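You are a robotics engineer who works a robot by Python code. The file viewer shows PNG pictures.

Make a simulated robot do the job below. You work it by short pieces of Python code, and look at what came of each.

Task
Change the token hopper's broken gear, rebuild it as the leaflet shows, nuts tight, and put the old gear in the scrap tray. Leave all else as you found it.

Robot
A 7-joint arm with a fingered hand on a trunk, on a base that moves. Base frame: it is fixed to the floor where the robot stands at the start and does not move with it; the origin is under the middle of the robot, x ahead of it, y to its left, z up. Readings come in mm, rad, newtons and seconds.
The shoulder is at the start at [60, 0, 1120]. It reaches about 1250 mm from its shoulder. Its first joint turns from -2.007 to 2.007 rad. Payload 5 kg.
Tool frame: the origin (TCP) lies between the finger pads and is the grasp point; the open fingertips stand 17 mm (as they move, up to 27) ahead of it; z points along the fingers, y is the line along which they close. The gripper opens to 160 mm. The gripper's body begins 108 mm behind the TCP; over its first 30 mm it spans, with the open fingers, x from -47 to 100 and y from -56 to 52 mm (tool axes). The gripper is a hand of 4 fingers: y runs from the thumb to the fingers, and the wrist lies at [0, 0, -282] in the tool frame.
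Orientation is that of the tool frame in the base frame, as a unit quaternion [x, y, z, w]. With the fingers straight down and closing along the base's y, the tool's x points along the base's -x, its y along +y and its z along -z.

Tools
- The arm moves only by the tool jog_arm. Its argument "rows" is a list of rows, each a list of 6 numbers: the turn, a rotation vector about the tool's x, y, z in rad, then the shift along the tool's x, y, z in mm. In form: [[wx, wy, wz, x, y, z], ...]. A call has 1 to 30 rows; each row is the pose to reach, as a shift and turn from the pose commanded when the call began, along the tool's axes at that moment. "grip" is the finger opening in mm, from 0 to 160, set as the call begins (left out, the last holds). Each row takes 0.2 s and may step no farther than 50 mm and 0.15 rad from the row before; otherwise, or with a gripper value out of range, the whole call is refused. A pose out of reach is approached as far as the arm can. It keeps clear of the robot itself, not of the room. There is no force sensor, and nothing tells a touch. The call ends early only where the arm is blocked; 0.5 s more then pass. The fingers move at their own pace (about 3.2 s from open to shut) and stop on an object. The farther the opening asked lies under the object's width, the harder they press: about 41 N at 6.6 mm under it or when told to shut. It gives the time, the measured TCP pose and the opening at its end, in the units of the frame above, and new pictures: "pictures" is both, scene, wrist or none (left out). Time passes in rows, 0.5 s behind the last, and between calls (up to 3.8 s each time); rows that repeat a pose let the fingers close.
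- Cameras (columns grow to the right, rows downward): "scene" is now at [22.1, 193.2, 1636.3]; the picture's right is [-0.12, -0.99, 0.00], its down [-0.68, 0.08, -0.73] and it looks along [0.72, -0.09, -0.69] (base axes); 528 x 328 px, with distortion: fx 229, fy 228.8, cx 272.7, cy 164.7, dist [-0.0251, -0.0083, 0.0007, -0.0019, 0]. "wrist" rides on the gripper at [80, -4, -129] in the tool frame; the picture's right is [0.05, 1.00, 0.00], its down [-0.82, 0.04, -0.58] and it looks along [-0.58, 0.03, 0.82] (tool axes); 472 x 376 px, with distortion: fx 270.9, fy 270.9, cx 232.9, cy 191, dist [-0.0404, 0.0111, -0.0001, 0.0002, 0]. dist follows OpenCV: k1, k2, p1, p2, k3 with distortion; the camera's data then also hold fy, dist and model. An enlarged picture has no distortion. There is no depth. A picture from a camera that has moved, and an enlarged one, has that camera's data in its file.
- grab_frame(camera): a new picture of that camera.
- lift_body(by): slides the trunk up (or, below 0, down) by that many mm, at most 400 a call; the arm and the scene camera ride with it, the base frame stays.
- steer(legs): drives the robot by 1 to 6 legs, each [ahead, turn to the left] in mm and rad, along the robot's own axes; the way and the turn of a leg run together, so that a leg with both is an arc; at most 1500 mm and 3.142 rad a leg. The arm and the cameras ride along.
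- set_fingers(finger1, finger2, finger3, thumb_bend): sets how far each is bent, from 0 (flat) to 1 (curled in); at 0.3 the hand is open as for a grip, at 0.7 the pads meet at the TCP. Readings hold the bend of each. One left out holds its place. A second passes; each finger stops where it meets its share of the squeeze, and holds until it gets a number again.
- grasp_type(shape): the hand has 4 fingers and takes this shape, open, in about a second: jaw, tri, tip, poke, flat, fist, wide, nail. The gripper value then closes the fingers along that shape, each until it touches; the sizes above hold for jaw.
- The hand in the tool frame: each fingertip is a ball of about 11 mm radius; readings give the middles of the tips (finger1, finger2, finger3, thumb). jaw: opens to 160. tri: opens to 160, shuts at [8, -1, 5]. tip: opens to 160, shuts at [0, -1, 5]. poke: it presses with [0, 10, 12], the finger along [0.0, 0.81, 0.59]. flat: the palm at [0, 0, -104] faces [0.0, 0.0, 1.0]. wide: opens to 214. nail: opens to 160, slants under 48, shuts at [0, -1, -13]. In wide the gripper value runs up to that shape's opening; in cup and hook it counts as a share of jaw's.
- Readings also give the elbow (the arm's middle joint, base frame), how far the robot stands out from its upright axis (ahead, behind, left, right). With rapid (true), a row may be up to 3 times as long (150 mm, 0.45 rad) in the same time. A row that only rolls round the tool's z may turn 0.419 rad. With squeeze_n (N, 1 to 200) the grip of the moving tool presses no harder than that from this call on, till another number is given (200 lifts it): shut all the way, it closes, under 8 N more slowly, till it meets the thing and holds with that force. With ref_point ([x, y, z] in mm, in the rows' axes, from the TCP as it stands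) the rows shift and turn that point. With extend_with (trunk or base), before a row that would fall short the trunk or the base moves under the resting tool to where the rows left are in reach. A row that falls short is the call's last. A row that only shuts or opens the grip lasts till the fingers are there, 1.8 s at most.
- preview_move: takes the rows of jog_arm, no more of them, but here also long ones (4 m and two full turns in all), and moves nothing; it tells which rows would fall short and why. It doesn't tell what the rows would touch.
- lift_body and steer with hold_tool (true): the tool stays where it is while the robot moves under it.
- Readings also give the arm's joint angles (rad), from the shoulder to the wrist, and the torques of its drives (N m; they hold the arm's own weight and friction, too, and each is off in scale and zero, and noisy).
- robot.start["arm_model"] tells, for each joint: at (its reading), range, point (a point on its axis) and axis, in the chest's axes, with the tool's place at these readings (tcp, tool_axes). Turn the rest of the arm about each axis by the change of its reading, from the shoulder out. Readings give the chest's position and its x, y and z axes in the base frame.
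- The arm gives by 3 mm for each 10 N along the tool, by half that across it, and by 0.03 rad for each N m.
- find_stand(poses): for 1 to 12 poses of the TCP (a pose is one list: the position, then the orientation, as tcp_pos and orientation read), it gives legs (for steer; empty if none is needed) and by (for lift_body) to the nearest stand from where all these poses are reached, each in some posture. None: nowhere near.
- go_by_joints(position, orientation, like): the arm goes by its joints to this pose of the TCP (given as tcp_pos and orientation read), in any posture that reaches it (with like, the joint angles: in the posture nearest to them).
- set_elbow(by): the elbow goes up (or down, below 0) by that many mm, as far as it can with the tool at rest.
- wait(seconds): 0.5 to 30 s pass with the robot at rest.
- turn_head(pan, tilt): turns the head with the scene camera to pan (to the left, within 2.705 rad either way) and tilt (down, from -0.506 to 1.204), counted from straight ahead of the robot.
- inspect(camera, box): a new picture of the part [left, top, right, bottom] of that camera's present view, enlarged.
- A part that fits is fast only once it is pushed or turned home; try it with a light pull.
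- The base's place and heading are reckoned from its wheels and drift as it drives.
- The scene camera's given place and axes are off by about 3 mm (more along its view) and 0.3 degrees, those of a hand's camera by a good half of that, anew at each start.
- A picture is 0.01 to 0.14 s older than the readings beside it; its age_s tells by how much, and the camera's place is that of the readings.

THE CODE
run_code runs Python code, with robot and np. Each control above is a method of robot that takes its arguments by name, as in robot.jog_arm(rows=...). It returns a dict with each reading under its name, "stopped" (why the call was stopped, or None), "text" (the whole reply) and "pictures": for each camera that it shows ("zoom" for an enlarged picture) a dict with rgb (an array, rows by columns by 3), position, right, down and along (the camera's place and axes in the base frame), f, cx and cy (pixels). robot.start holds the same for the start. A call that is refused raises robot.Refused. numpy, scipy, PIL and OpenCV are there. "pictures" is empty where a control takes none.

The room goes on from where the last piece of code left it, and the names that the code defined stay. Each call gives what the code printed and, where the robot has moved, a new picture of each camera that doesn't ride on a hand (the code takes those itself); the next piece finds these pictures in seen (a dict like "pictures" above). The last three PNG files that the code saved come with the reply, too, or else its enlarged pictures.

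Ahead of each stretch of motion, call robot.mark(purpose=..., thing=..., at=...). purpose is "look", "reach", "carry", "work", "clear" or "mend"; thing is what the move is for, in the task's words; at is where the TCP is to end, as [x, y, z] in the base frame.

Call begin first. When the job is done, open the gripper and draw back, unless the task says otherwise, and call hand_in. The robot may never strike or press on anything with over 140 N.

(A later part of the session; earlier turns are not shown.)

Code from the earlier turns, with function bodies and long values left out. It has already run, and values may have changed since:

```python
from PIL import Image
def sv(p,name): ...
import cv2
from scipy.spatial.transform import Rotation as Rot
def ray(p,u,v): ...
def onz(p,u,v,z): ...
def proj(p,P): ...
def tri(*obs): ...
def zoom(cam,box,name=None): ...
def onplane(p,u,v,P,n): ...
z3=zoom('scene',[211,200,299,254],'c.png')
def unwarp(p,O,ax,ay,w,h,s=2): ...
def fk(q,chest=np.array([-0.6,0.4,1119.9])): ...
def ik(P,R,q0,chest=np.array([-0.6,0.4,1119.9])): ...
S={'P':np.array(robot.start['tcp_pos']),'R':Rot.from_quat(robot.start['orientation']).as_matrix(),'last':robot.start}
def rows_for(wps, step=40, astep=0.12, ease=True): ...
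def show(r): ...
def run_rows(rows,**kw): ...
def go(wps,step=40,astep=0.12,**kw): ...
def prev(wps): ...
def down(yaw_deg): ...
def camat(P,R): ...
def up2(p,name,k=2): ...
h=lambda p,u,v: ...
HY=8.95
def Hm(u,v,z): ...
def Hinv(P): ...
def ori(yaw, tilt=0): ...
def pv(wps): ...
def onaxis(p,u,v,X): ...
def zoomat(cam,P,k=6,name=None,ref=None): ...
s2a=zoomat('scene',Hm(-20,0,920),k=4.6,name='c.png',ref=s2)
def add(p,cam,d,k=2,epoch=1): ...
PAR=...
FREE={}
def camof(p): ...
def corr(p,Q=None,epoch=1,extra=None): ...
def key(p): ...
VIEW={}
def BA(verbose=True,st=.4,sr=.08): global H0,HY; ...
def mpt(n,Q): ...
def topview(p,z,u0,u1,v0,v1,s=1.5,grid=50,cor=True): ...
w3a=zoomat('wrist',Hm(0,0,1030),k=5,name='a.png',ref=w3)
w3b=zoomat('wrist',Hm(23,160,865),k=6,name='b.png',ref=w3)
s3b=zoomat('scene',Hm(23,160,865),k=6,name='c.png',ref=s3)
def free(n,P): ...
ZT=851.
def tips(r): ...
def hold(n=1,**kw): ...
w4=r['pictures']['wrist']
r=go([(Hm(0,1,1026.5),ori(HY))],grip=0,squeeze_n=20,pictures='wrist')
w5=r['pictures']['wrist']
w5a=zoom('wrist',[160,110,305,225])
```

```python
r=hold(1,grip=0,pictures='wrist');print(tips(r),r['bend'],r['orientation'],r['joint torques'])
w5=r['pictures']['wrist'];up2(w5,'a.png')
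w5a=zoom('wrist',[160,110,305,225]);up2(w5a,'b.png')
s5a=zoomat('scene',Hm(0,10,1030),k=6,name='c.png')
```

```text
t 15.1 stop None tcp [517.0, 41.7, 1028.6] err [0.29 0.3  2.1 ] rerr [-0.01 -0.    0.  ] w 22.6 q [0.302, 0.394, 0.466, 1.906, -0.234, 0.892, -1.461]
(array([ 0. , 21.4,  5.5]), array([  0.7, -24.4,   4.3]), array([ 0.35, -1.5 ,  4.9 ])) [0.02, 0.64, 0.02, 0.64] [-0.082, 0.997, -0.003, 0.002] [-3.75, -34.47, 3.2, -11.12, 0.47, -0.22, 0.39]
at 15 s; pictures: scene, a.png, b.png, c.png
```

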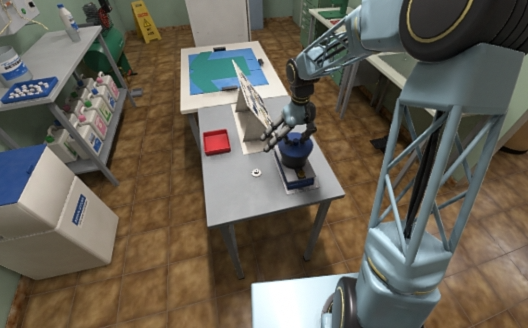

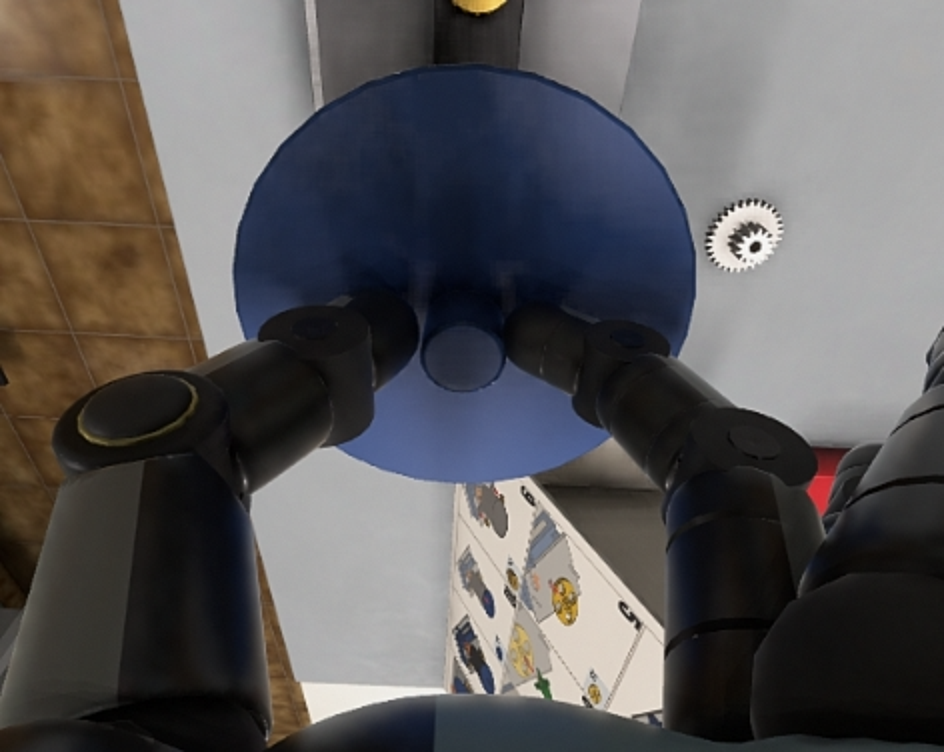

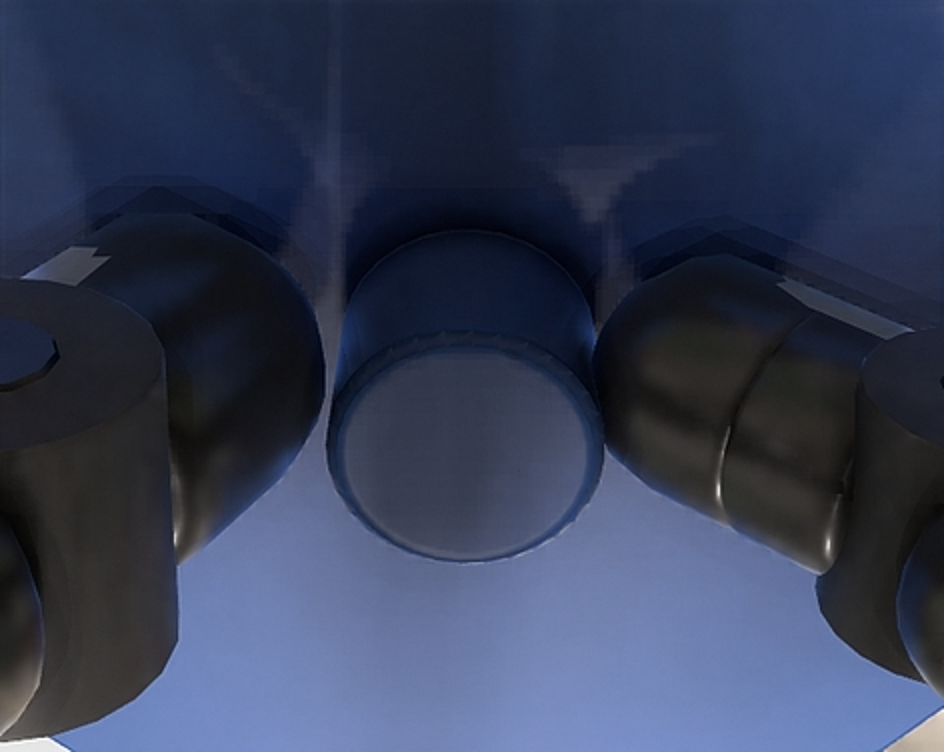

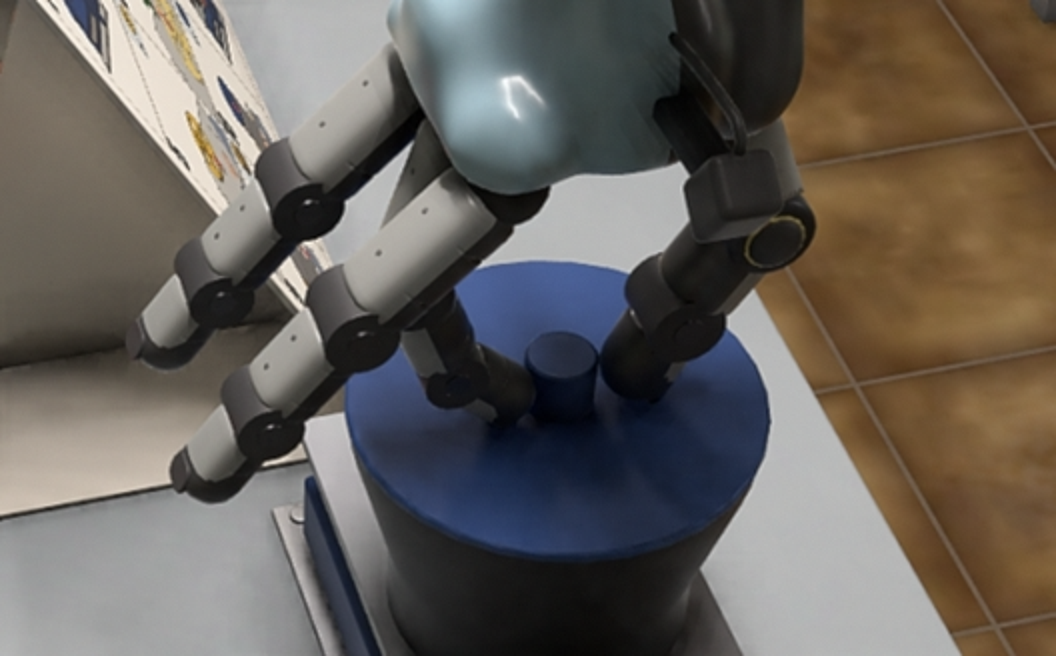

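```python
TORQ=[]
def smooth(wps,step=40,astep=0.12,rad=30,acc=12):
    # corner-rounded path with eased ends, as rows
    pts=[(S['P'].copy(),S['R'].copy())]+[(np.array(p,float),r) for p,r in wps]
    def lerp(a,b,s): return (a[0]+(b[0]-a[0])*s, a[1]@Rot.from_rotvec(Rot.from_matrix(a[1].T@b[1]).as_rotvec()*s).as_matrix())
    dense=[pts[0]]
    for i in range(1,len(pts)-1):
        la=np.linalg.norm(pts[i][0]-pts[i-1][0]);lb=np.linalg.norm(pts[i+1][0]-pts[i][0])
        a=lerp(pts[i],pts[i-1],min(.45,rad/max(la,1e-6)));b=lerp(pts[i],pts[i+1],min(.45,rad/max(lb,1e-6)))
        st=dense[-1];dense+=[lerp(st,a,s) for s in np.linspace(0,1,40)[1:]]
        dense+=[lerp(lerp(a,pts[i],s),lerp(pts[i],b,s),s) for s in np.linspace(0,1,20)[1:]]
    st=dense[-1];dense+=[lerp(st,pts[-1],s) for s in np.linspace(0,1,40)[1:]]
    c=np.r_[0,np.cumsum([max(np.linalg.norm(b[0]-a[0])/step,Rot.from_matrix(a[1].T@b[1]).magnitude()/astep,1e-9) for a,b in zip(dense[:-1],dense[1:])])]
    L=c[-1];a_=acc/step;n=1
    while True:
        w=np.array([min(1,a_*(k+1),a_*(n-k)) for k in range(n)])
        if w.sum()>=L: break
        n+=1
    ss=np.cumsum(w)/w.sum()*L;rows=[]
    for s_ in ss:
        j=min(max(np.searchsorted(c,s_)-1,0),len(c)-2);p,r=lerp(dense[j],dense[j+1],min(1,(s_-c[j])/(c[j+1]-c[j])))
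        rows.append([float(x) for x in np.r_[Rot.from_matrix(S['R'].T@r).as_rotvec(),S['R'].T@(p-S['P'])]])
    return rows
def fly(wps,step=45,astep=0.14,rad=30,acc=14,**kw):
    rows=smooth(wps,step,astep,rad,acc);assert len(rows)<=30,len(rows)
    r=run_rows(rows,**kw);TORQ.append((r['joint angles'],r['joint torques']));return r
def mark(p,t,P): robot.mark(purpose=p,thing=t,at=[float(round(x,1)) for x in P])
LID=(95,305)
mark('carry','hopper lid',Hm(*LID,877))
r=fly([(Hm(0,1,1065),ori(HY)),(Hm(50,200,1040),ori(HY)),(Hm(*LID,940),ori(HY)),(Hm(*LID,886),ori(HY))],pictures='both');print(tips(r),r['joint torques'])
w6=r['pictures']['wrist'];up2(w6,'a.png')
s6a=zoomat('scene',Hm(*LID,880),k=6,name='b.png')
s6b=zoomat('scene',Hm(0,0,950),k=5,name='c.png')
```

```text
t 18.0 stop None tcp [559.6, 358.1, 884.2] err [-1.45  1.31 -1.8 ] rerr [-0.  0.  0.] w 20.3 q [-0.23, 0.792, 0.415, 1.587, -0.394, 0.845, -0.939]
(array([-0.2, 19.9,  5.5]), array([  0.2, -20.5,   2.8]), array([ 0.  , -0.3 ,  4.15])) [-2.44, -60.84, 6.61, -17.21, -0.3, -0.01, 0.35]
at 18 s; pictures: scene, a.png, b.png, c.png
```

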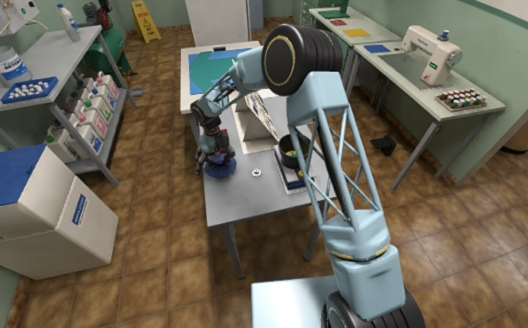

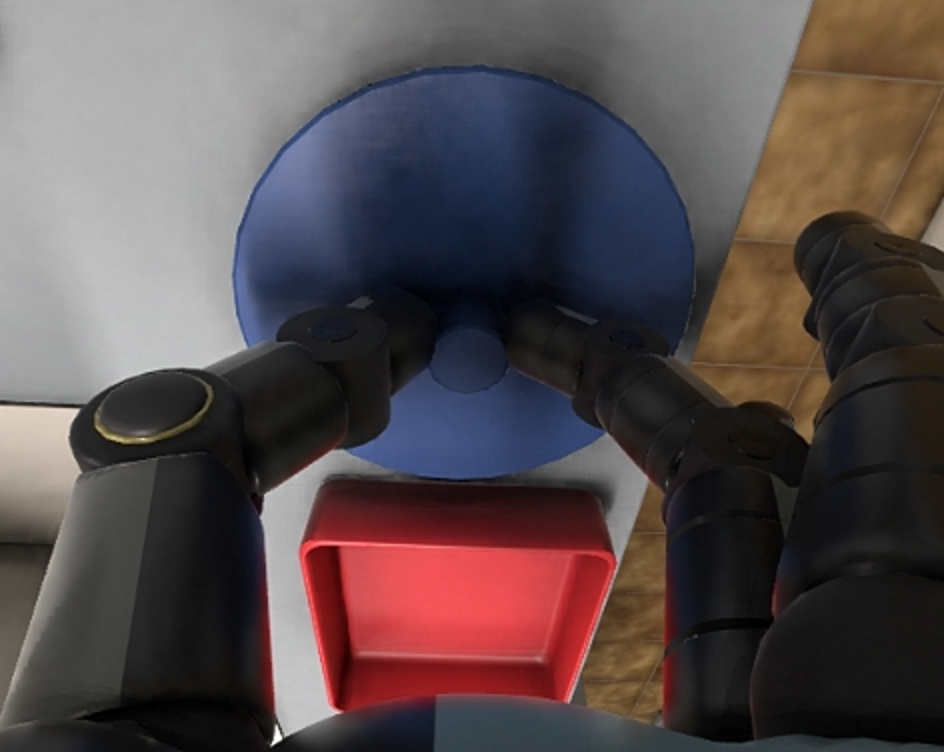

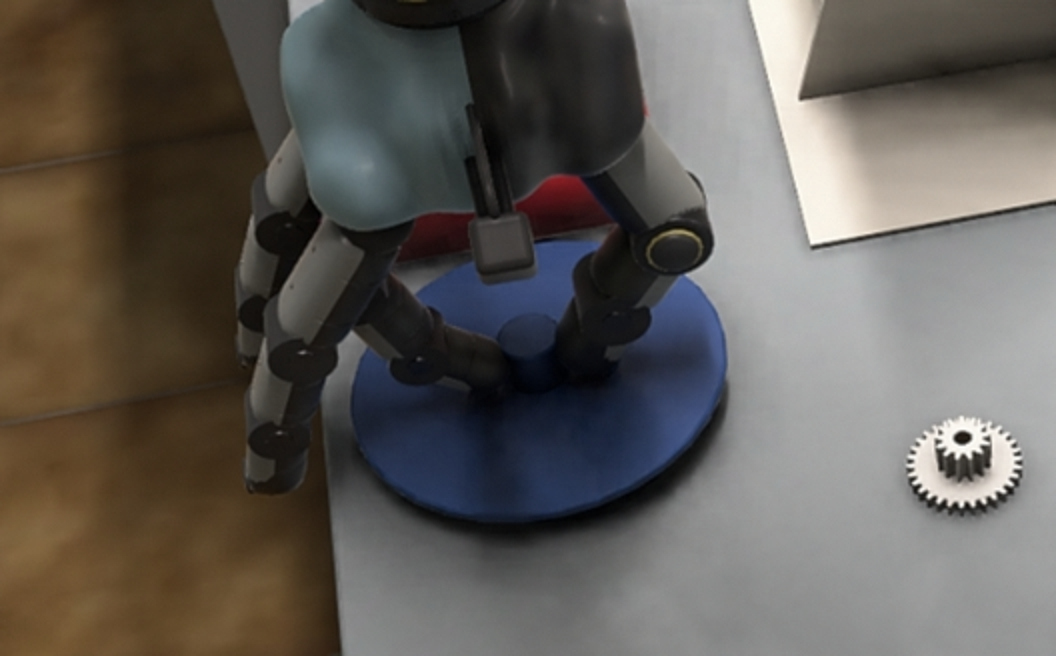

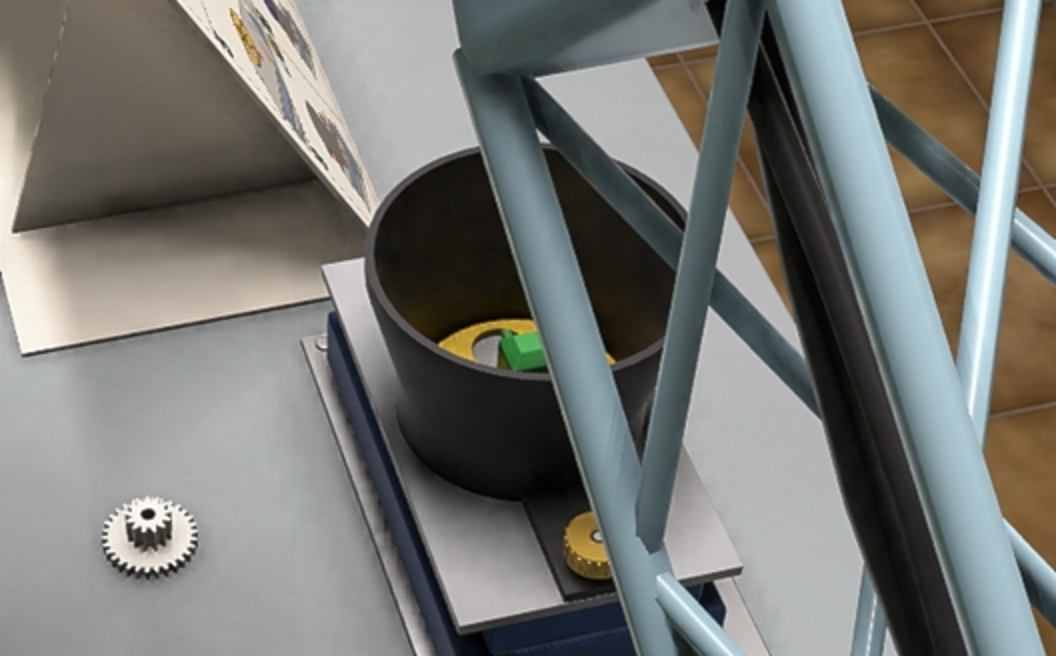

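```python
r=go([(S['P']+[0,0,-5],S['R'])],step=2.5,pictures='wrist');print(tips(r),r['joint torques'])
w7=r['pictures']['wrist']
s7a=zoomat('scene',Hm(*LID,880),k=6,name='b.png')
Image.fromarray(np.hstack([w6['rgb'],w7['rgb']])).resize((1416,564),Image.BICUBIC).save('a.png')
```

```text
t 18.7 stop None tcp [559.3, 358.0, 879.5] err [-1.75  1.21 -1.5 ] rerr [ 0. -0.  0.] w 20.3 q [-0.23, 0.798, 0.414, 1.588, -0.396, 0.836, -0.937]
(array([-0.2, 19.9,  5.5]), array([  0.2, -20.5,   2.8]), array([ 0.  , -0.3 ,  4.15])) [-0.87, -59.15, 5.81, -17.55, -0.1, -0.17, 0.4]
at 19 s; pictures: scene, b.png, a.png
```

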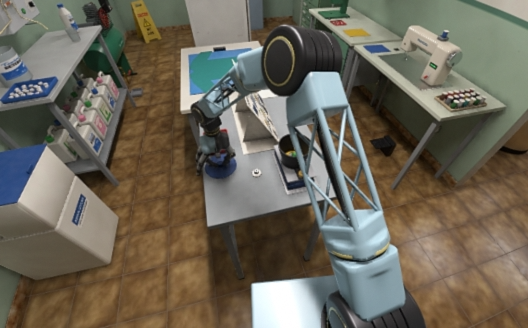

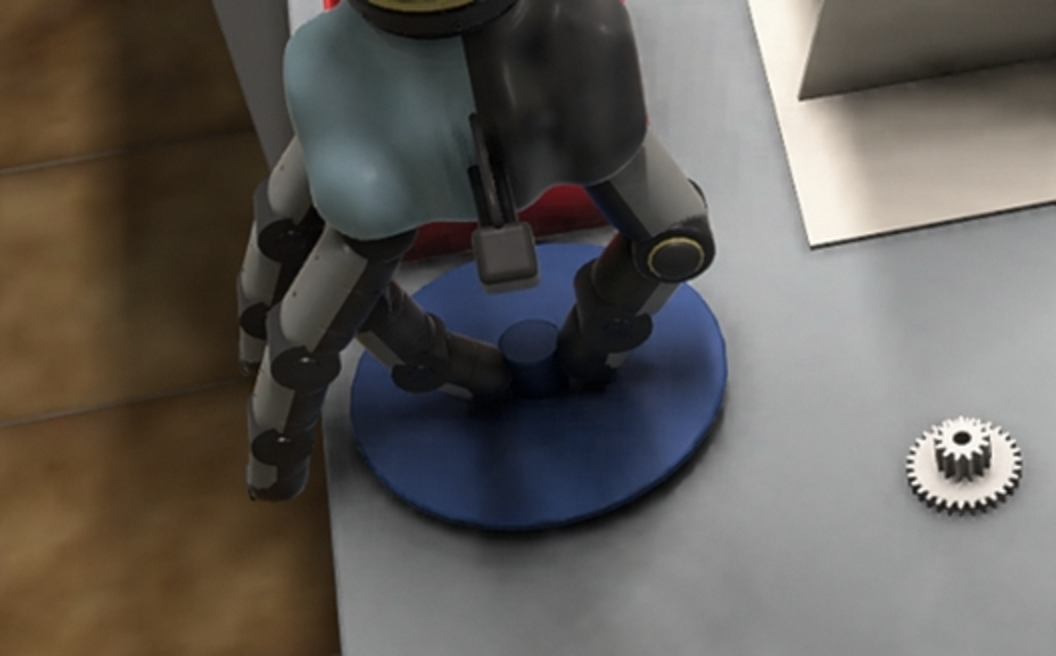

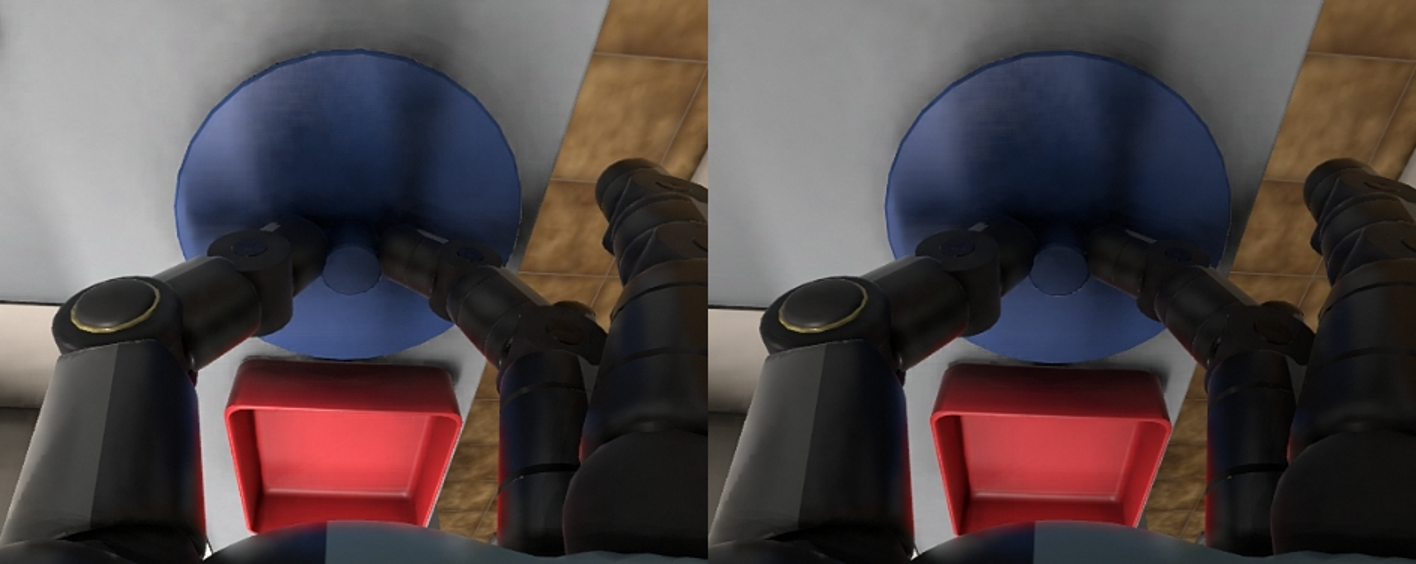

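```python
LIDPOSE=np.array(r['tcp_pos'])
def toolpose(r): return np.array(r['tcp_pos']),Rot.from_quat(r['orientation']).as_matrix()
Pn,Rn=toolpose(r)
CAMP=Rn.T@(w7['position']-Pn);CAMR=Rn.T@np.array([w7['right'],w7['down'],w7['along']]).T;print(CAMP,CAMR)
def intool(p,u,v,x,P,R):
    X=onplane(p,u/2-.25,v/2-.25,P+R[:,0]*x,R[:,0]);return R.T@(X-P)
cw=camat(np.zeros(3),np.eye(3));I=np.eye(3);Z=np.zeros(3)
print('open20')
for n,(u,v,x) in dict(th_d=(328,330,13),th_m=(152,407,15),f_d=(625,339,11),f_m=(750,444,12)).items(): print(n,intool(cw,u,v,x,Z,I))
print('open42')
for n,(u,v,x) in dict(th_d=(283,328,13),th_m=(103,415,15),f_d=(662,343,11),f_m=(790,450,12)).items(): print(n,intool(cw,u,v,x,Z,I))
P5=np.array([517.0,41.7,1028.6]);R5=Rot.from_quat([-0.082,0.997,-0.003,0.002]).as_matrix()
for n,(u,v,x) in dict(f1m=(362,343,42),f1d=(273,436,41),f1b=(520,195,42),f1t=(208,476,30),f3m=(309,210,-18),f3d=(222,300,-19),f3t=(165,346,-30),thm=(776,243,15),thd=(690,338,13),f2d=(455,388,11)).items(): print(n,intool(corr(s5a),u,v,x,P5,R5))
up2(zoomat('wrist',Hm(*LID,870),k=2.5),'a.png')
s7b=zoomat('scene',Hm(0,0,950),k=5,name='c.png')
```

```text
[  80.18   -3.56 -129.1 ] [[ 0.05 -0.82 -0.58]
 [ 1.    0.04  0.03]
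 [-0.   -0.58  0.82]]
open20
th_d [ 13.   -33.67 -14.16]
th_m [ 15.   -59.57 -49.13]
f_d [11.   41.35 -8.41]
f_m [ 12.    56.42 -49.37]
open42
th_d [ 13.   -44.63 -14.14]
th_m [ 15.   -67.31 -52.09]
f_d [11.   50.79 -9.56]
f_m [ 12.    64.01 -50.75]
f1m [ 42.    79.62 -63.35]
f1d [ 41.   106.31 -31.21]
f1b [  42.     34.31 -108.94]
f1t [ 30.   124.1   -8.04]
f3m [-18.    79.18 -64.6 ]
f3d [-19.   106.85 -33.58]
f3t [-30.   123.38  -8.24]
thm [ 15.   -62.56 -47.29]
thd [ 13.   -39.18 -11.17]
f2d [11.   38.72 -6.57]
at 19 s; pictures: a.png, c.png
```

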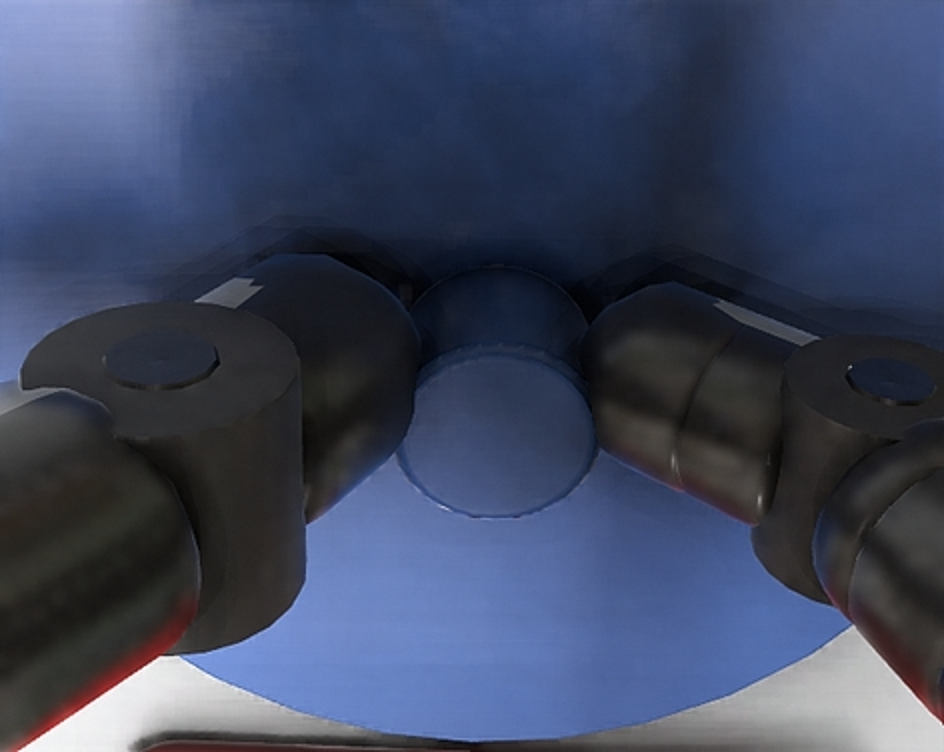

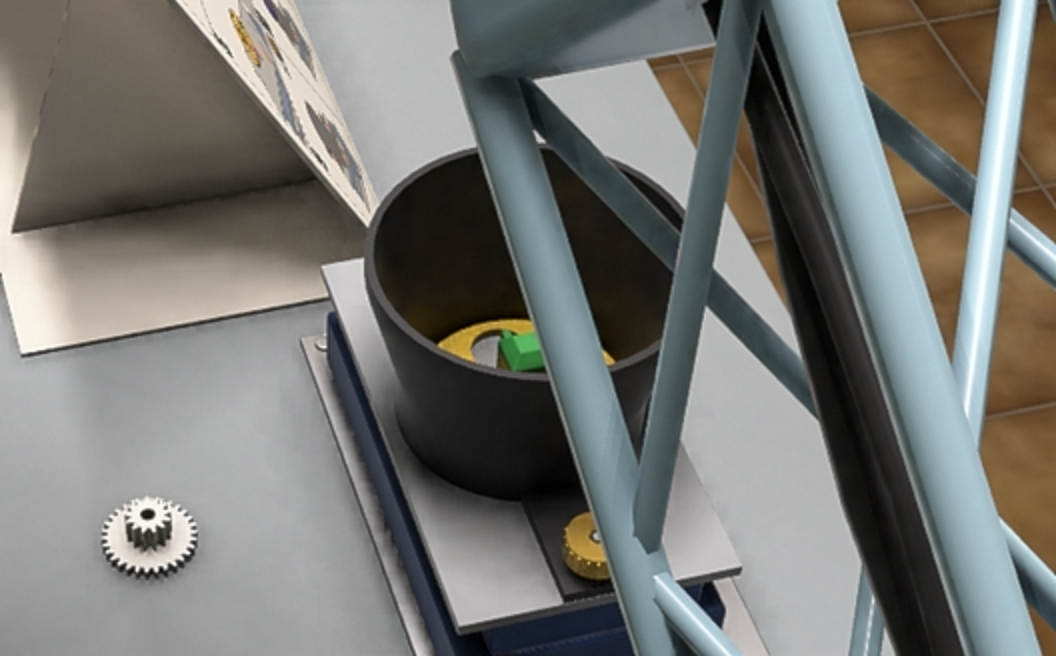

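```python
def handpts(op=38):
    k=(op-20)/22
    ch=[([(0,-22-11.4*k,4),(0,-33.7-11*k,-14),(0,-59.6-7.7*k,-49-3*k),(0,-40,-108)],[12,15.5,18,17]),
        ([(0,20+10*k,6),(0,41.4+9.4*k,-9),(0,56.4+7.6*k,-50),(0,34,-109)],[11,13.5,15,15])]
    for x in(30,-30): ch.append(([(x,123,-12),(x,106,-32),(x,79,-64),(x,34,-109)],[12,14,15,15]))
    Ps=[];Rs=[]
    for c,rr in ch:
        c=np.array(c,float)
        for i in range(3):
            for s in np.linspace(0,1,7): Ps.append(c[i]+(c[i+1]-c[i])*s);Rs.append(rr[i]+(rr[i+1]-rr[i])*s)
    for x in(-38,0,38):
        for y in(-44,0,40): Ps.append((x,y,-116));Rs.append(12)
    Ps.append((88,-4,-135));Rs.append(18)
    return np.array(Ps),np.array(Rs)
prof=np.array([(52,z) for z in np.linspace(916.5,940,10)]+[(52+16.5*s,940+63.5*s) for s in np.linspace(0,1,30)])
PIN=np.array([0,-1,5.])
def nutpose(side,phi,tilt,z,c=None):
    # side -1 near, +1 far; pinch centre on the stud at height z
    R=ori(HY+(0 if side<0 else -180)+phi,tilt);c=Hm(92*side,0,z) if c is None else np.array([c[0],c[1],z])
    return c-R@PIN,R
def clear_bowl(P,R,op=38):
    Ps,Rs=handpts(op);W=np.array([Hinv(P+R@x) for x in Ps]);rho=np.hypot(W[:,0],W[:,1])
    d=np.hypot(rho[:,None]-prof[:,0],W[:,2:3]-prof[:,1]).min(1)
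    d=np.where((rho<np.interp(W[:,2],prof[:,1],prof[:,0]))&(W[:,2]<1003.5),-d,d)-Rs
    return d.min(),int(d.argmin()),(W[:,2]-Rs)[42:84].min()
phis=list(range(-70,71,10));print('   ',phis)
for t in(0,10,15,20,25,30,35,40):
    print(t,[round(clear_bowl(*nutpose(-1,f,t,934))[0]) for f in phis],round(clear_bowl(*nutpose(-1,0,t,934))[2]))
```

```text
[-70, -60, -50, -40, -30, -20, -10, 0, 10, 20, 30, 40, 50, 60, 70]
0 [-77, -66, -52, -37, -23, -9, 1, 11, 14, 5, -5, -15, -25, -35, -44] 939
10 [-68, -54, -39, -25, -11, 1, 12, 22, 25, 16, 6, -4, -14, -25, -36] 934
15 [-63, -48, -34, -20, -6, 7, 18, 28, 27, 20, 12, 2, -9, -20, -31] 931
20 [-57, -42, -27, -14, -1, 12, 24, 33, 28, 22, 15, 6, -4, -15, -27] 928
25 [-52, -37, -22, -9, 5, 18, 28, 33, 28, 23, 16, 9, 0, -10, -22] 925
30 [-47, -32, -17, -3, 10, 23, 28, 33, 28, 23, 18, 11, 3, -6, -17] 922
35 [-42, -27, -12, 2, 16, 23, 28, 33, 28, 23, 18, 12, 5, -3, -13] 919
40 [-38, -23, -7, 7, 18, 23, 28, 33, 28, 23, 18, 13, 7, -1, -10] 916
at 19 s; pictures: none, as the robot has not moved
```

```python
Pg,Rg=nutpose(-1,-24,20,935)
print([round(clear_bowl(Pg-Rg[:,2]*d,Rg,42)[0]) for d in range(0,130,10)])
mark('clear','hopper lid',S['P']+[0,0,40])
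r=hold(1,grip=42)
mark('reach','near nut',Pg)
r=fly([(S['P']+[0,0,70],S['R']),(Hm(-100,150,1020),ori(HY-12,12)),(Pg-Rg[:,2]*85,Rg),(Pg-Rg[:,2]*40,Rg)],pictures='both');print(tips(r))
w8=r['pictures']['wrist'];up2(w8,'a.png')
w8a=zoomat('wrist',Hm(-92,0,930),k=2.6,name='b.png')
s8a=zoomat('scene',Hm(-92,0,960),k=6,name='c.png')
```

```text
[8, 12, 17, 22, 25, 25, 27, 29, 32, 38, 44, 52, 60]
t 20.4 stop None tcp [560.0, 358.7, 878.7] err [-1.05  1.91 -2.3 ] rerr [ 0. -0.  0.] w 37.0 q [-0.232, 0.799, 0.414, 1.588, -0.398, 0.836, -0.937]
t 23.9 stop None tcp [411.6, 30.9, 976.5] err [ 0.15  0.58 -0.79] rerr [0.   0.   0.01] w 43.1 q [0.049, 0.157, 0.199, 2.423, -0.592, 0.286, -0.637]
(array([-0.1, 32.1,  5.8]), array([ -0.4, -32.9,   4.1]), array([-0.25, -0.4 ,  4.95]))
at 24 s; pictures: scene, a.png, b.png, c.png
```

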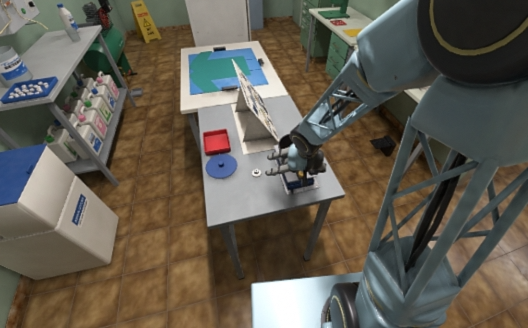

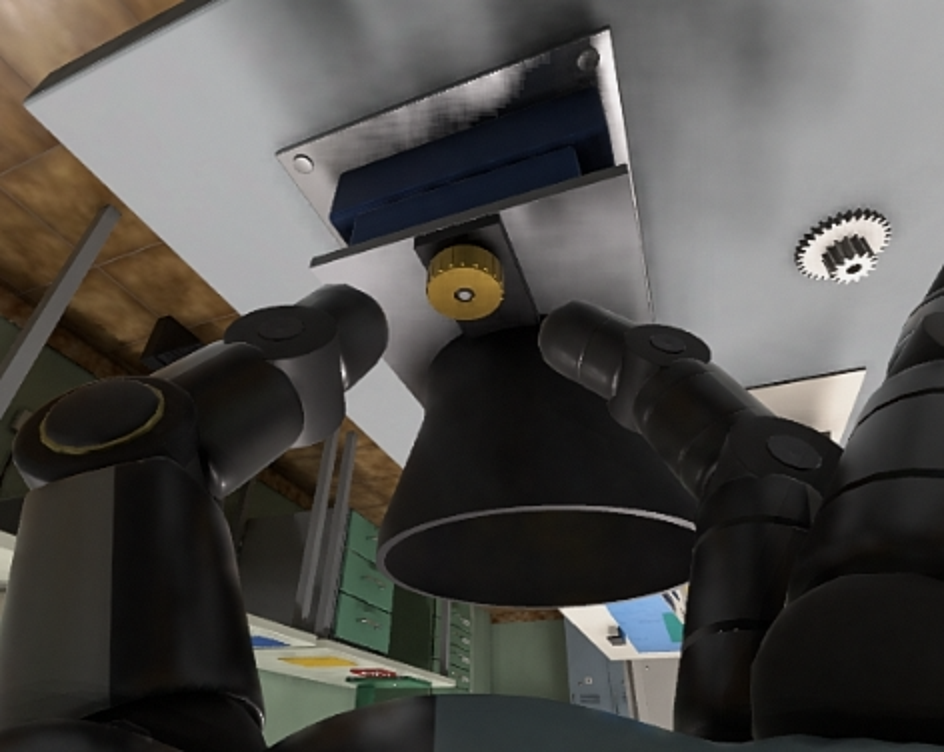

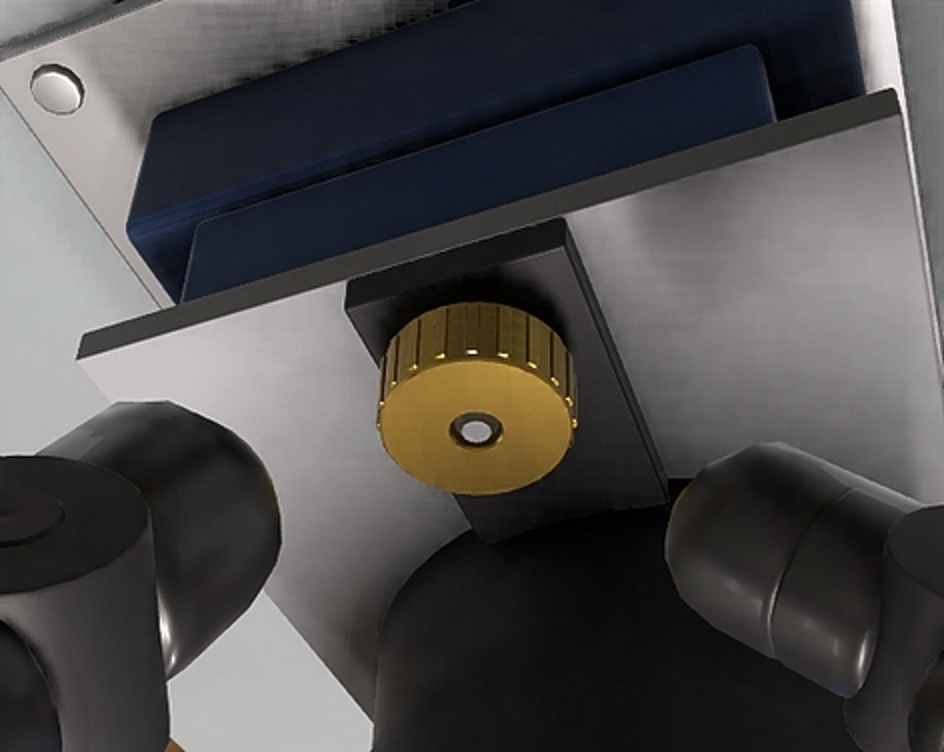

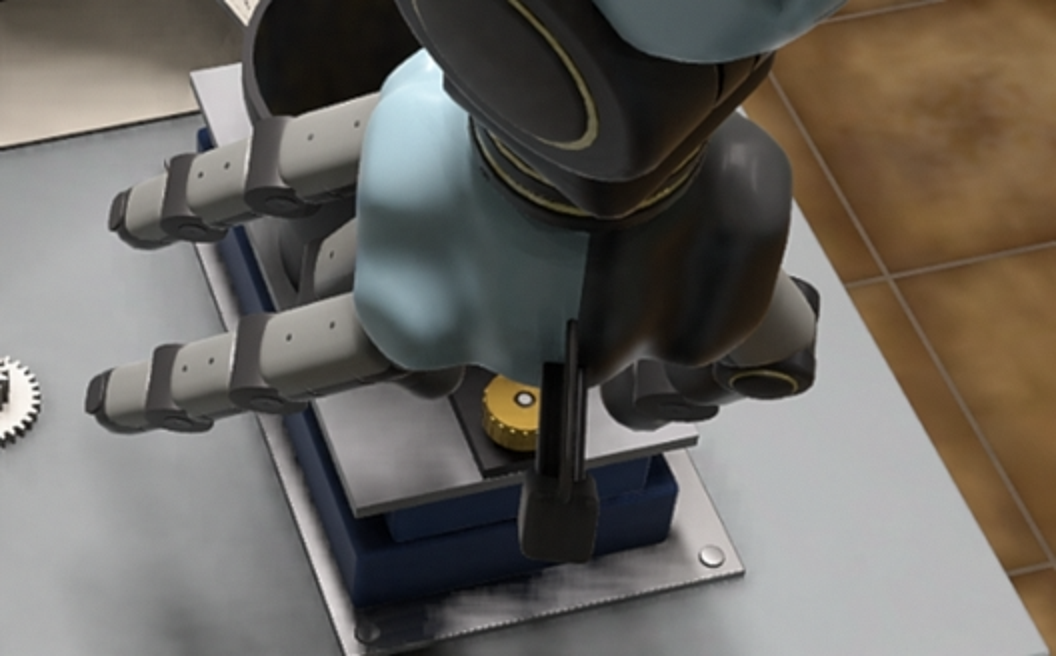

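```python
add(w8a,'w',dict(sN=(476,431),dNR=(76,359),dNL=(901,113),oNR=(56,89)))
add(w8,'w',dict(bNR=(277,153),bNL=(609,29),gear=(853,269),lfoot=(864,369)))
add(w4,'w',dict(gear=(753,249)))
add(s8a,'s',dict(sN=(525,398),bNR=(744,571),oNR=(711,555),dNL=(356,510),dNR=(697,438),dFL=(191,73)))
BA()
def cv(p): return corr(p,extra=VIEW.get(key(p)))
q=cv(w8a);c=mpt('sN',PAR)
hh=lambda u,v:(u/2-.25,v/2-.25)
print('nut top',onaxis(q,*hh(477,428),c))
zt_=onaxis(q,*hh(477,428),c)[2];print('dia',np.linalg.norm(onz(q,*hh(380,425),zt_)-onz(q,*hh(574,425),zt_)))
e=onz(q,*hh(477,361),zt_);print('rim bottom',onaxis(q,*hh(477,303),e))
e=onz(q,*hh(566,219),PAR['zd']);print('ear corner',Hinv(e),onaxis(q,*hh(567,246),e), Hinv(onz(q,*hh(346,282),PAR['zd'])))
e=onz(q,*hh(901,113),PAR['zd']);print('deck under',onaxis(q,*hh(893,89),e))
qq=np.array(S['last']['joint angles']);ch=np.array(S['last']['chest position']);print(ch)
for dz in(0,-150):
    q_=qq
    for f in(-24,-10,5,20,40):
        q_,e=ik(*nutpose(-1,f,20,935),q_,ch+[0,0,dz]);print(dz,f,q_,round(e,1))
```

```text
x=517.87±1.12, y=40.08±1.03, yaw=9.31±0.14, zb=853.76±1.24, bl=121.68±0.39, bw=72.50±0.23, ol=114.02±0.37, ow=63.12±0.22, zo=855.34±1.22, dl=105.04±0.34, dw=59.62±0.19, zd=915.84±1.10, du=-0.18±0.18, dv=0.15±0.19, da=-0.20±0.08, su=92.19±0.35, zs=938.10±1.10, ku=-0.03±0.37, kv=-0.11±0.33, zk=1029.05±0.96, wtx=-0.63±1.07, wrx=0.00±0.11, wty=-0.65±1.27, wry=-0.06±0.11, wtz=1.00±0.88, wrz=-0.03±0.10, stx=-1.52±2.04, srx=0.34±0.13, sty=-3.54±2.10, sry=0.05±0.12, stz=-5.10±2.70, srz=-0.34±0.13, ex=-0.10±0.81, ey=-1.29±1.15, ea=0.02±0.10, bv=-7.06±0.25, gear.x=511.52±1.25, gear.y=202.14±1.15, gear.z=869.98±1.47, lfoot.x=631.24±2.04, lfoot.y=256.73±1.40, lfoot.z=851.73±2.36
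rms 0.3974602110852938 []
[[ 0.02  0.02 -0.06  0.01  0.02 -0.  ]
 [-0.1  -0.02  0.03 -0.    0.03  0.02]
 [ 0.07 -0.01 -0.01 -0.03 -0.01  0.01]
 [-0.07  0.01  0.05  0.    0.01 -0.01]
 [ 0.14  0.04 -0.03 -0.01 -0.05 -0.02]
 [-0.01 -0.06 -0.07 -0.02 -0.01 -0.02]
 [-0.02  0.05  0.01  0.02  0.    0.01]
 [ 0.01 -0.02  0.01 -0.01 -0.01 -0.  ]
 [-0.02 -0.02  0.07  0.01 -0.02 -0.  ]
 [-0.05  0.01 -0.01  0.    0.01  0.01]
 [ 0.05 -0.01  0.   -0.01 -0.01  0.01]]
nut top [426.9   25.2  937.52]
dia 25.91741989053073
rim bottom [415.04  27.42 926.68]
ear corner [-104.14   16.79  915.84] [412.39  39.83 921.32] [-104.5   -15.23  915.84]
deck under [404.49  82.26 910.72]
[-140.8   -0.2 1119.5]
0 -24 [-0.07  0.25  0.06  2.41 -0.74  0.21 -0.48] 0.0
0 -10 [ 0.21  0.25  0.3   2.42 -0.68  0.16 -0.83] 0.1
0 5 [ 0.59  0.3   0.66  2.42 -0.63  0.17 -1.2 ] 0.1
0 20 [ 0.88  0.4   0.93  2.4  -0.64  0.23 -1.51] 0.0
0 40 [ 1.08  0.58  1.15  2.34 -0.69  0.39 -1.87] 0.0
-150 -24 [ 0.05 -0.01  0.18  2.29 -0.24  0.55 -1.01] 0.0
-150 -10 [ 0.07 -0.02  0.13  2.3  -0.05  0.52 -1.46] 0.0
-150 5 [ 0.08 -0.02  0.09  2.29  0.17  0.53 -1.95] 0.0
-150 20 [ 0.11 -0.    0.06  2.27  0.33  0.6  -2.38] 0.0
-150 40 [ 0.16  0.04  0.05  2.22  0.44  0.72 -2.85] 0.0
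at 24 s; pictures: none, as the robot has not moved
```

```python
r=robot.lift_body(by=-120,hold_tool=True);S['last']=r;show(r);print(r['chest position'],r['elbow'])
pv([nutpose(-1,f,20,935) for f in(-24,-10,5,20,40)])
w9a=zoomat('wrist',Hm(-92,0,930),k=2.6,name='b.png')
s9a=zoomat('scene',Hm(-92,0,930),k=5,name='c.png')
```

```text
t 26.1 stop None tcp [411.5, 31.2, 976.4] err [ 0.05  0.88 -0.89] rerr [ 0. -0. -0.] w 43.1 q [0.134, -0.047, 0.267, 2.313, -0.22, 0.56, -1.014]
[-139.9, -0.6, 1002.9] [-60.4, 10.2, 1504.6]
every row is in reach
fingertips at the last pose, as now bent (base frame): [[310.0, 81.0, 940.0], [402.0, 48.0, 933.0], [345.0, 124.0, 963.0], [452.0, 4.0, 935.0]]
at 26 s; pictures: scene, b.png, c.png
```

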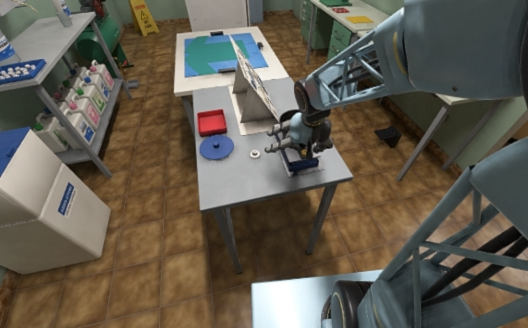

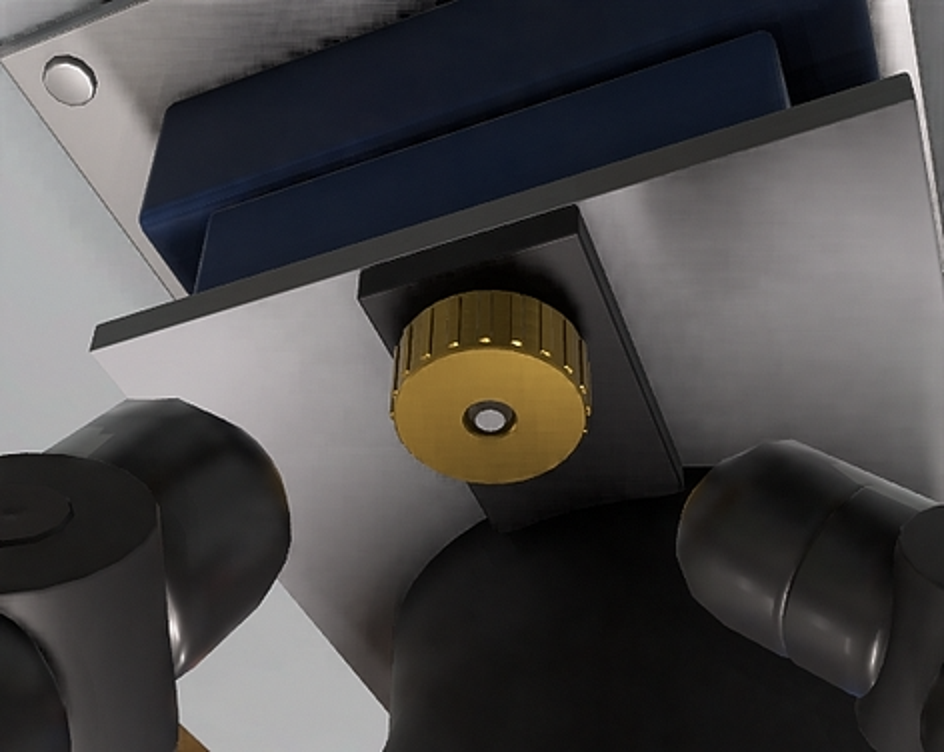

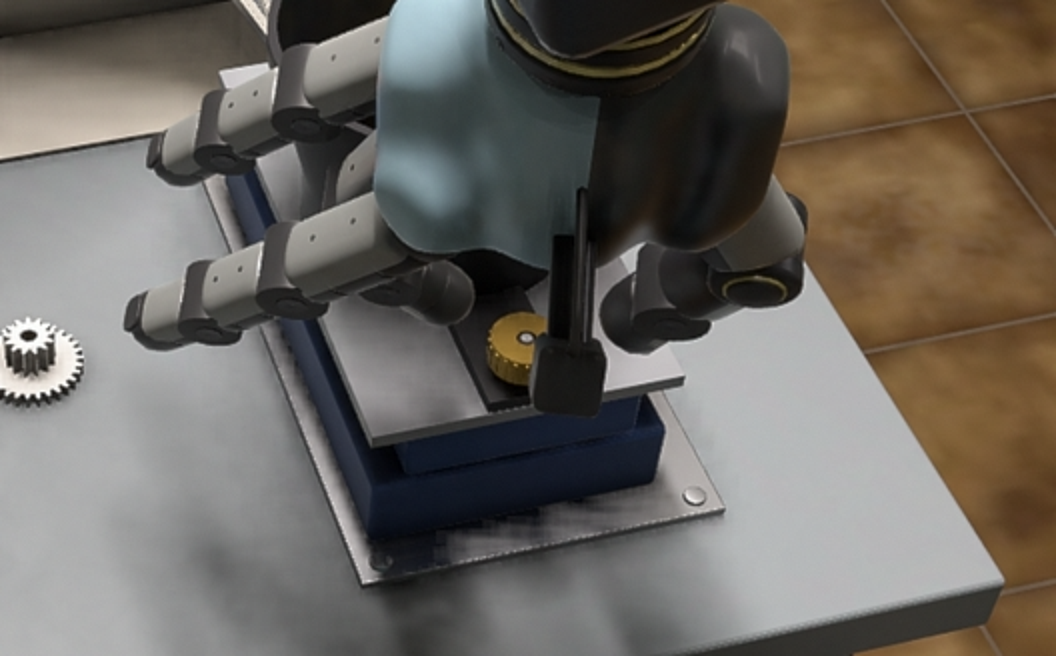

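```python
add(s9a,'s',dict(sN=(526,338),bNR=(724,510),oNR=(694,495),dNL=(371,438),dNR=(683,379),dFL=(219,72),bNL=(362,581),gear=(30,336)))
add(w9a,'w',dict(sN=(490,419),dNR=(90,350),dNL=(914,98),oNR=(70,80)))
BA()
cN=mpt('sN',PAR);zn=PAR['zs']-0.6-2.5;print(cN,zn)
Pg,Rg=nutpose(-1,-24,20,zn,cN)
r=fly([(Pg,Rg)],acc=10,grip=38,pictures='wrist');print(tips(r),r['joint torques'])
def nutview(name='a.png',k=3.2):
    P,R=toolpose(S['last']);z=zoom('wrist',[159,112,307,230])
    if name: up2(z,name)
    return z
w10=nutview()
s10=zoomat('scene',cN,k=6,name='b.png')
```

```text
x=518.68±1.08, y=40.61±0.98, yaw=9.30±0.14, zb=853.73±1.16, bl=121.80±0.36, bw=72.54±0.22, ol=114.15±0.34, ow=63.14±0.21, zo=855.23±1.14, dl=105.11±0.32, dw=59.68±0.18, zd=915.70±1.05, du=-0.12±0.17, dv=0.20±0.17, da=-0.17±0.08, su=92.29±0.33, zs=938.03±1.05, ku=-0.02±0.36, kv=-0.18±0.32, zk=1029.02±0.95, wtx=-0.55±1.04, wrx=-0.00±0.10, wty=0.04±1.22, wry=-0.06±0.11, wtz=1.48±0.88, wrz=-0.02±0.09, stx=-1.78±1.97, srx=0.36±0.13, sty=-3.65±2.00, sry=0.03±0.12, stz=-5.36±2.46, srz=-0.36±0.12, ex=0.03±0.80, ey=-0.95±1.13, ea=0.01±0.10, bv=-7.04±0.23, gear.x=512.31±1.21, gear.y=202.71±1.08, gear.z=869.89±1.36, lfoot.x=631.96±2.01, lfoot.y=257.46±1.32, lfoot.z=851.82±2.27
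rms 0.42749111002061496 [('bNL', [0.0, 1.5])]
[[-0.01  0.06 -0.04  0.02  0.03  0.  ]
 [-0.09 -0.05  0.03 -0.01  0.02  0.02]
 [ 0.08 -0.01 -0.   -0.02 -0.02  0.  ]
 [-0.06  0.03  0.04  0.01  0.   -0.01]
 [ 0.17  0.05 -0.04 -0.   -0.07 -0.01]
 [-0.02  0.07 -0.06 -0.01 -0.   -0.  ]
 [-0.01  0.07  0.    0.03 -0.    0.01]
 [ 0.02 -0.02  0.01 -0.01 -0.01 -0.  ]
 [-0.12  0.41 -0.11  0.05  0.01  0.02]
 [-0.07  0.04  0.01  0.01  0.01  0.01]
 [ 0.05  0.    0.    0.   -0.02  0.01]
 [-0.06 -0.04  0.   -0.03  0.03  0.01]
 [ 0.12 -0.78  0.14 -0.06 -0.03 -0.08]]
[427.61  25.69 938.03] 934.9349804238814
t 27.3 stop None tcp [426.8, 29.4, 938.2] err [ 0.59  2.31 -1.43] rerr [0. 0. 0.] w 38.0 q [0.133, 0.04, 0.267, 2.323, -0.307, 0.473, -0.932]
(array([ 0.4, 29.1,  6. ]), array([  0.1, -31.4,   3.8]), array([ 0.25, -1.15,  4.9 ])) [-1.42, -25.67, 0.0, -18.02, -0.36, -0.77, 0.32]
at 27 s; pictures: scene, a.png, b.png
```

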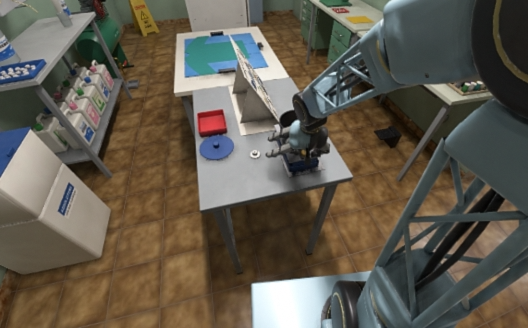

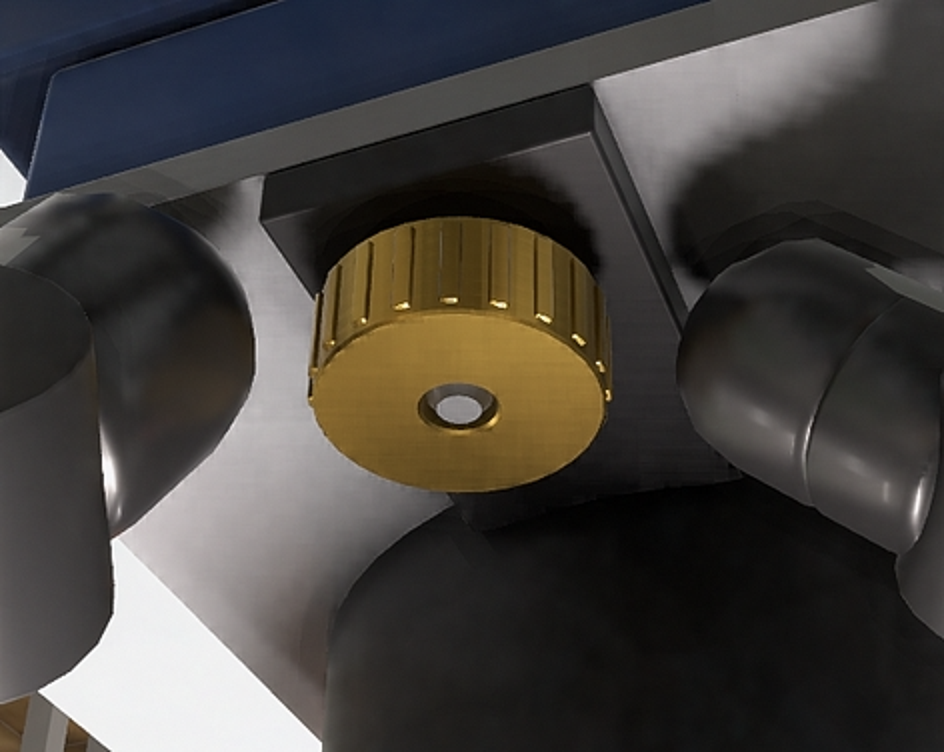

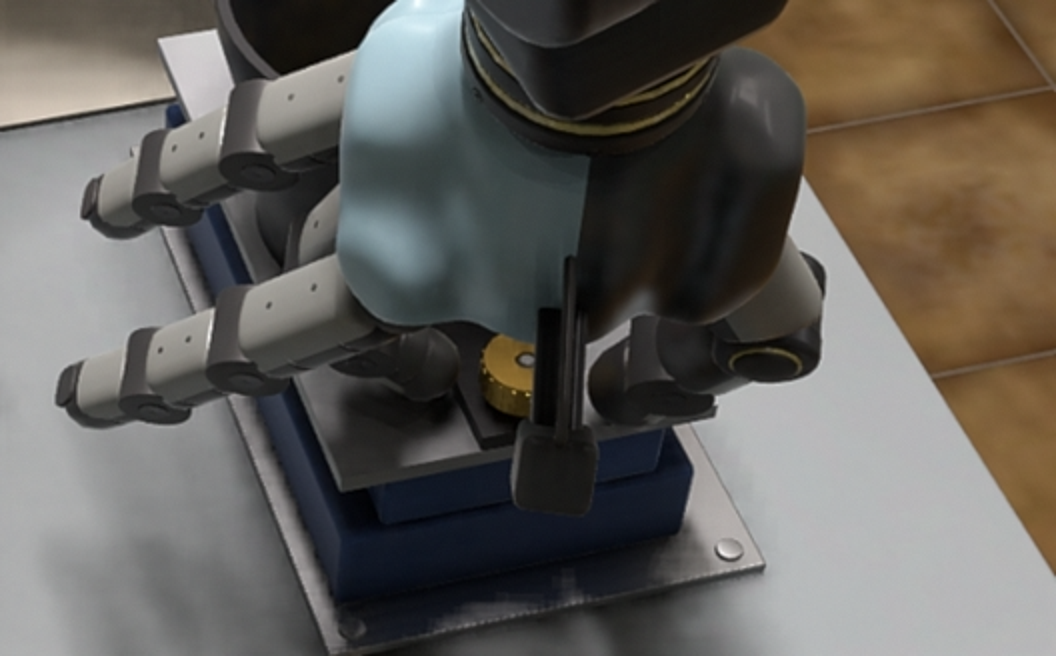

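```python
def overlay(p,items,name='a.png',k=2,cor=True):
    q=corr(p) if cor else p
    im=np.array(Image.fromarray(p['rgb']).resize((p['rgb'].shape[1]*k,p['rgb'].shape[0]*k),Image.BICUBIC))
    for pts,col in items:
        uv=(proj(q,pts)+.5)*k-.5
        if len(uv)==1: cv2.drawMarker(im,tuple(int(round(x)) for x in uv[0]),col,cv2.MARKER_CROSS,14,1)
        else: cv2.polylines(im,[np.round(uv*8).astype(np.int32)],False,col,1,cv2.LINE_AA,3)
    Image.fromarray(im).save(name)
def circ(c,r,n=48,R=np.eye(3)):
    a=np.linspace(0,2*np.pi,n+1);return np.array(c)+r*(np.outer(np.cos(a),R[:,0])+np.outer(np.sin(a),R[:,1]))
def ballsil(p,c,r):
    d=c-corr(p)['position'];d/=np.linalg.norm(d);a=np.cross(d,[0,0,1.]);a/=np.linalg.norm(a);return circ(c,r,R=np.array([a,np.cross(d,a),d]).T)
P,R=toolpose(S['last']);f2,tb,mid=tips(S['last'])
ct=np.r_[cN[:2],937.4]
overlay(w10,[(circ(ct,13),(0,255,0)),(circ(ct-[0,0,10.8],13),(0,255,0)),([cN],(255,0,0)),(ballsil(w10,P+R@f2,11),(0,255,255)),(ballsil(w10,P+R@tb,12),(0,255,255)),([P+R@f2],(0,255,255)),([P+R@tb],(0,255,255)),([P+R@mid],(255,255,0))])
print(P+R@mid-cN)
```

```text
[ 0.29  2.24 -4.53]
at 27 s; pictures: a.png
```

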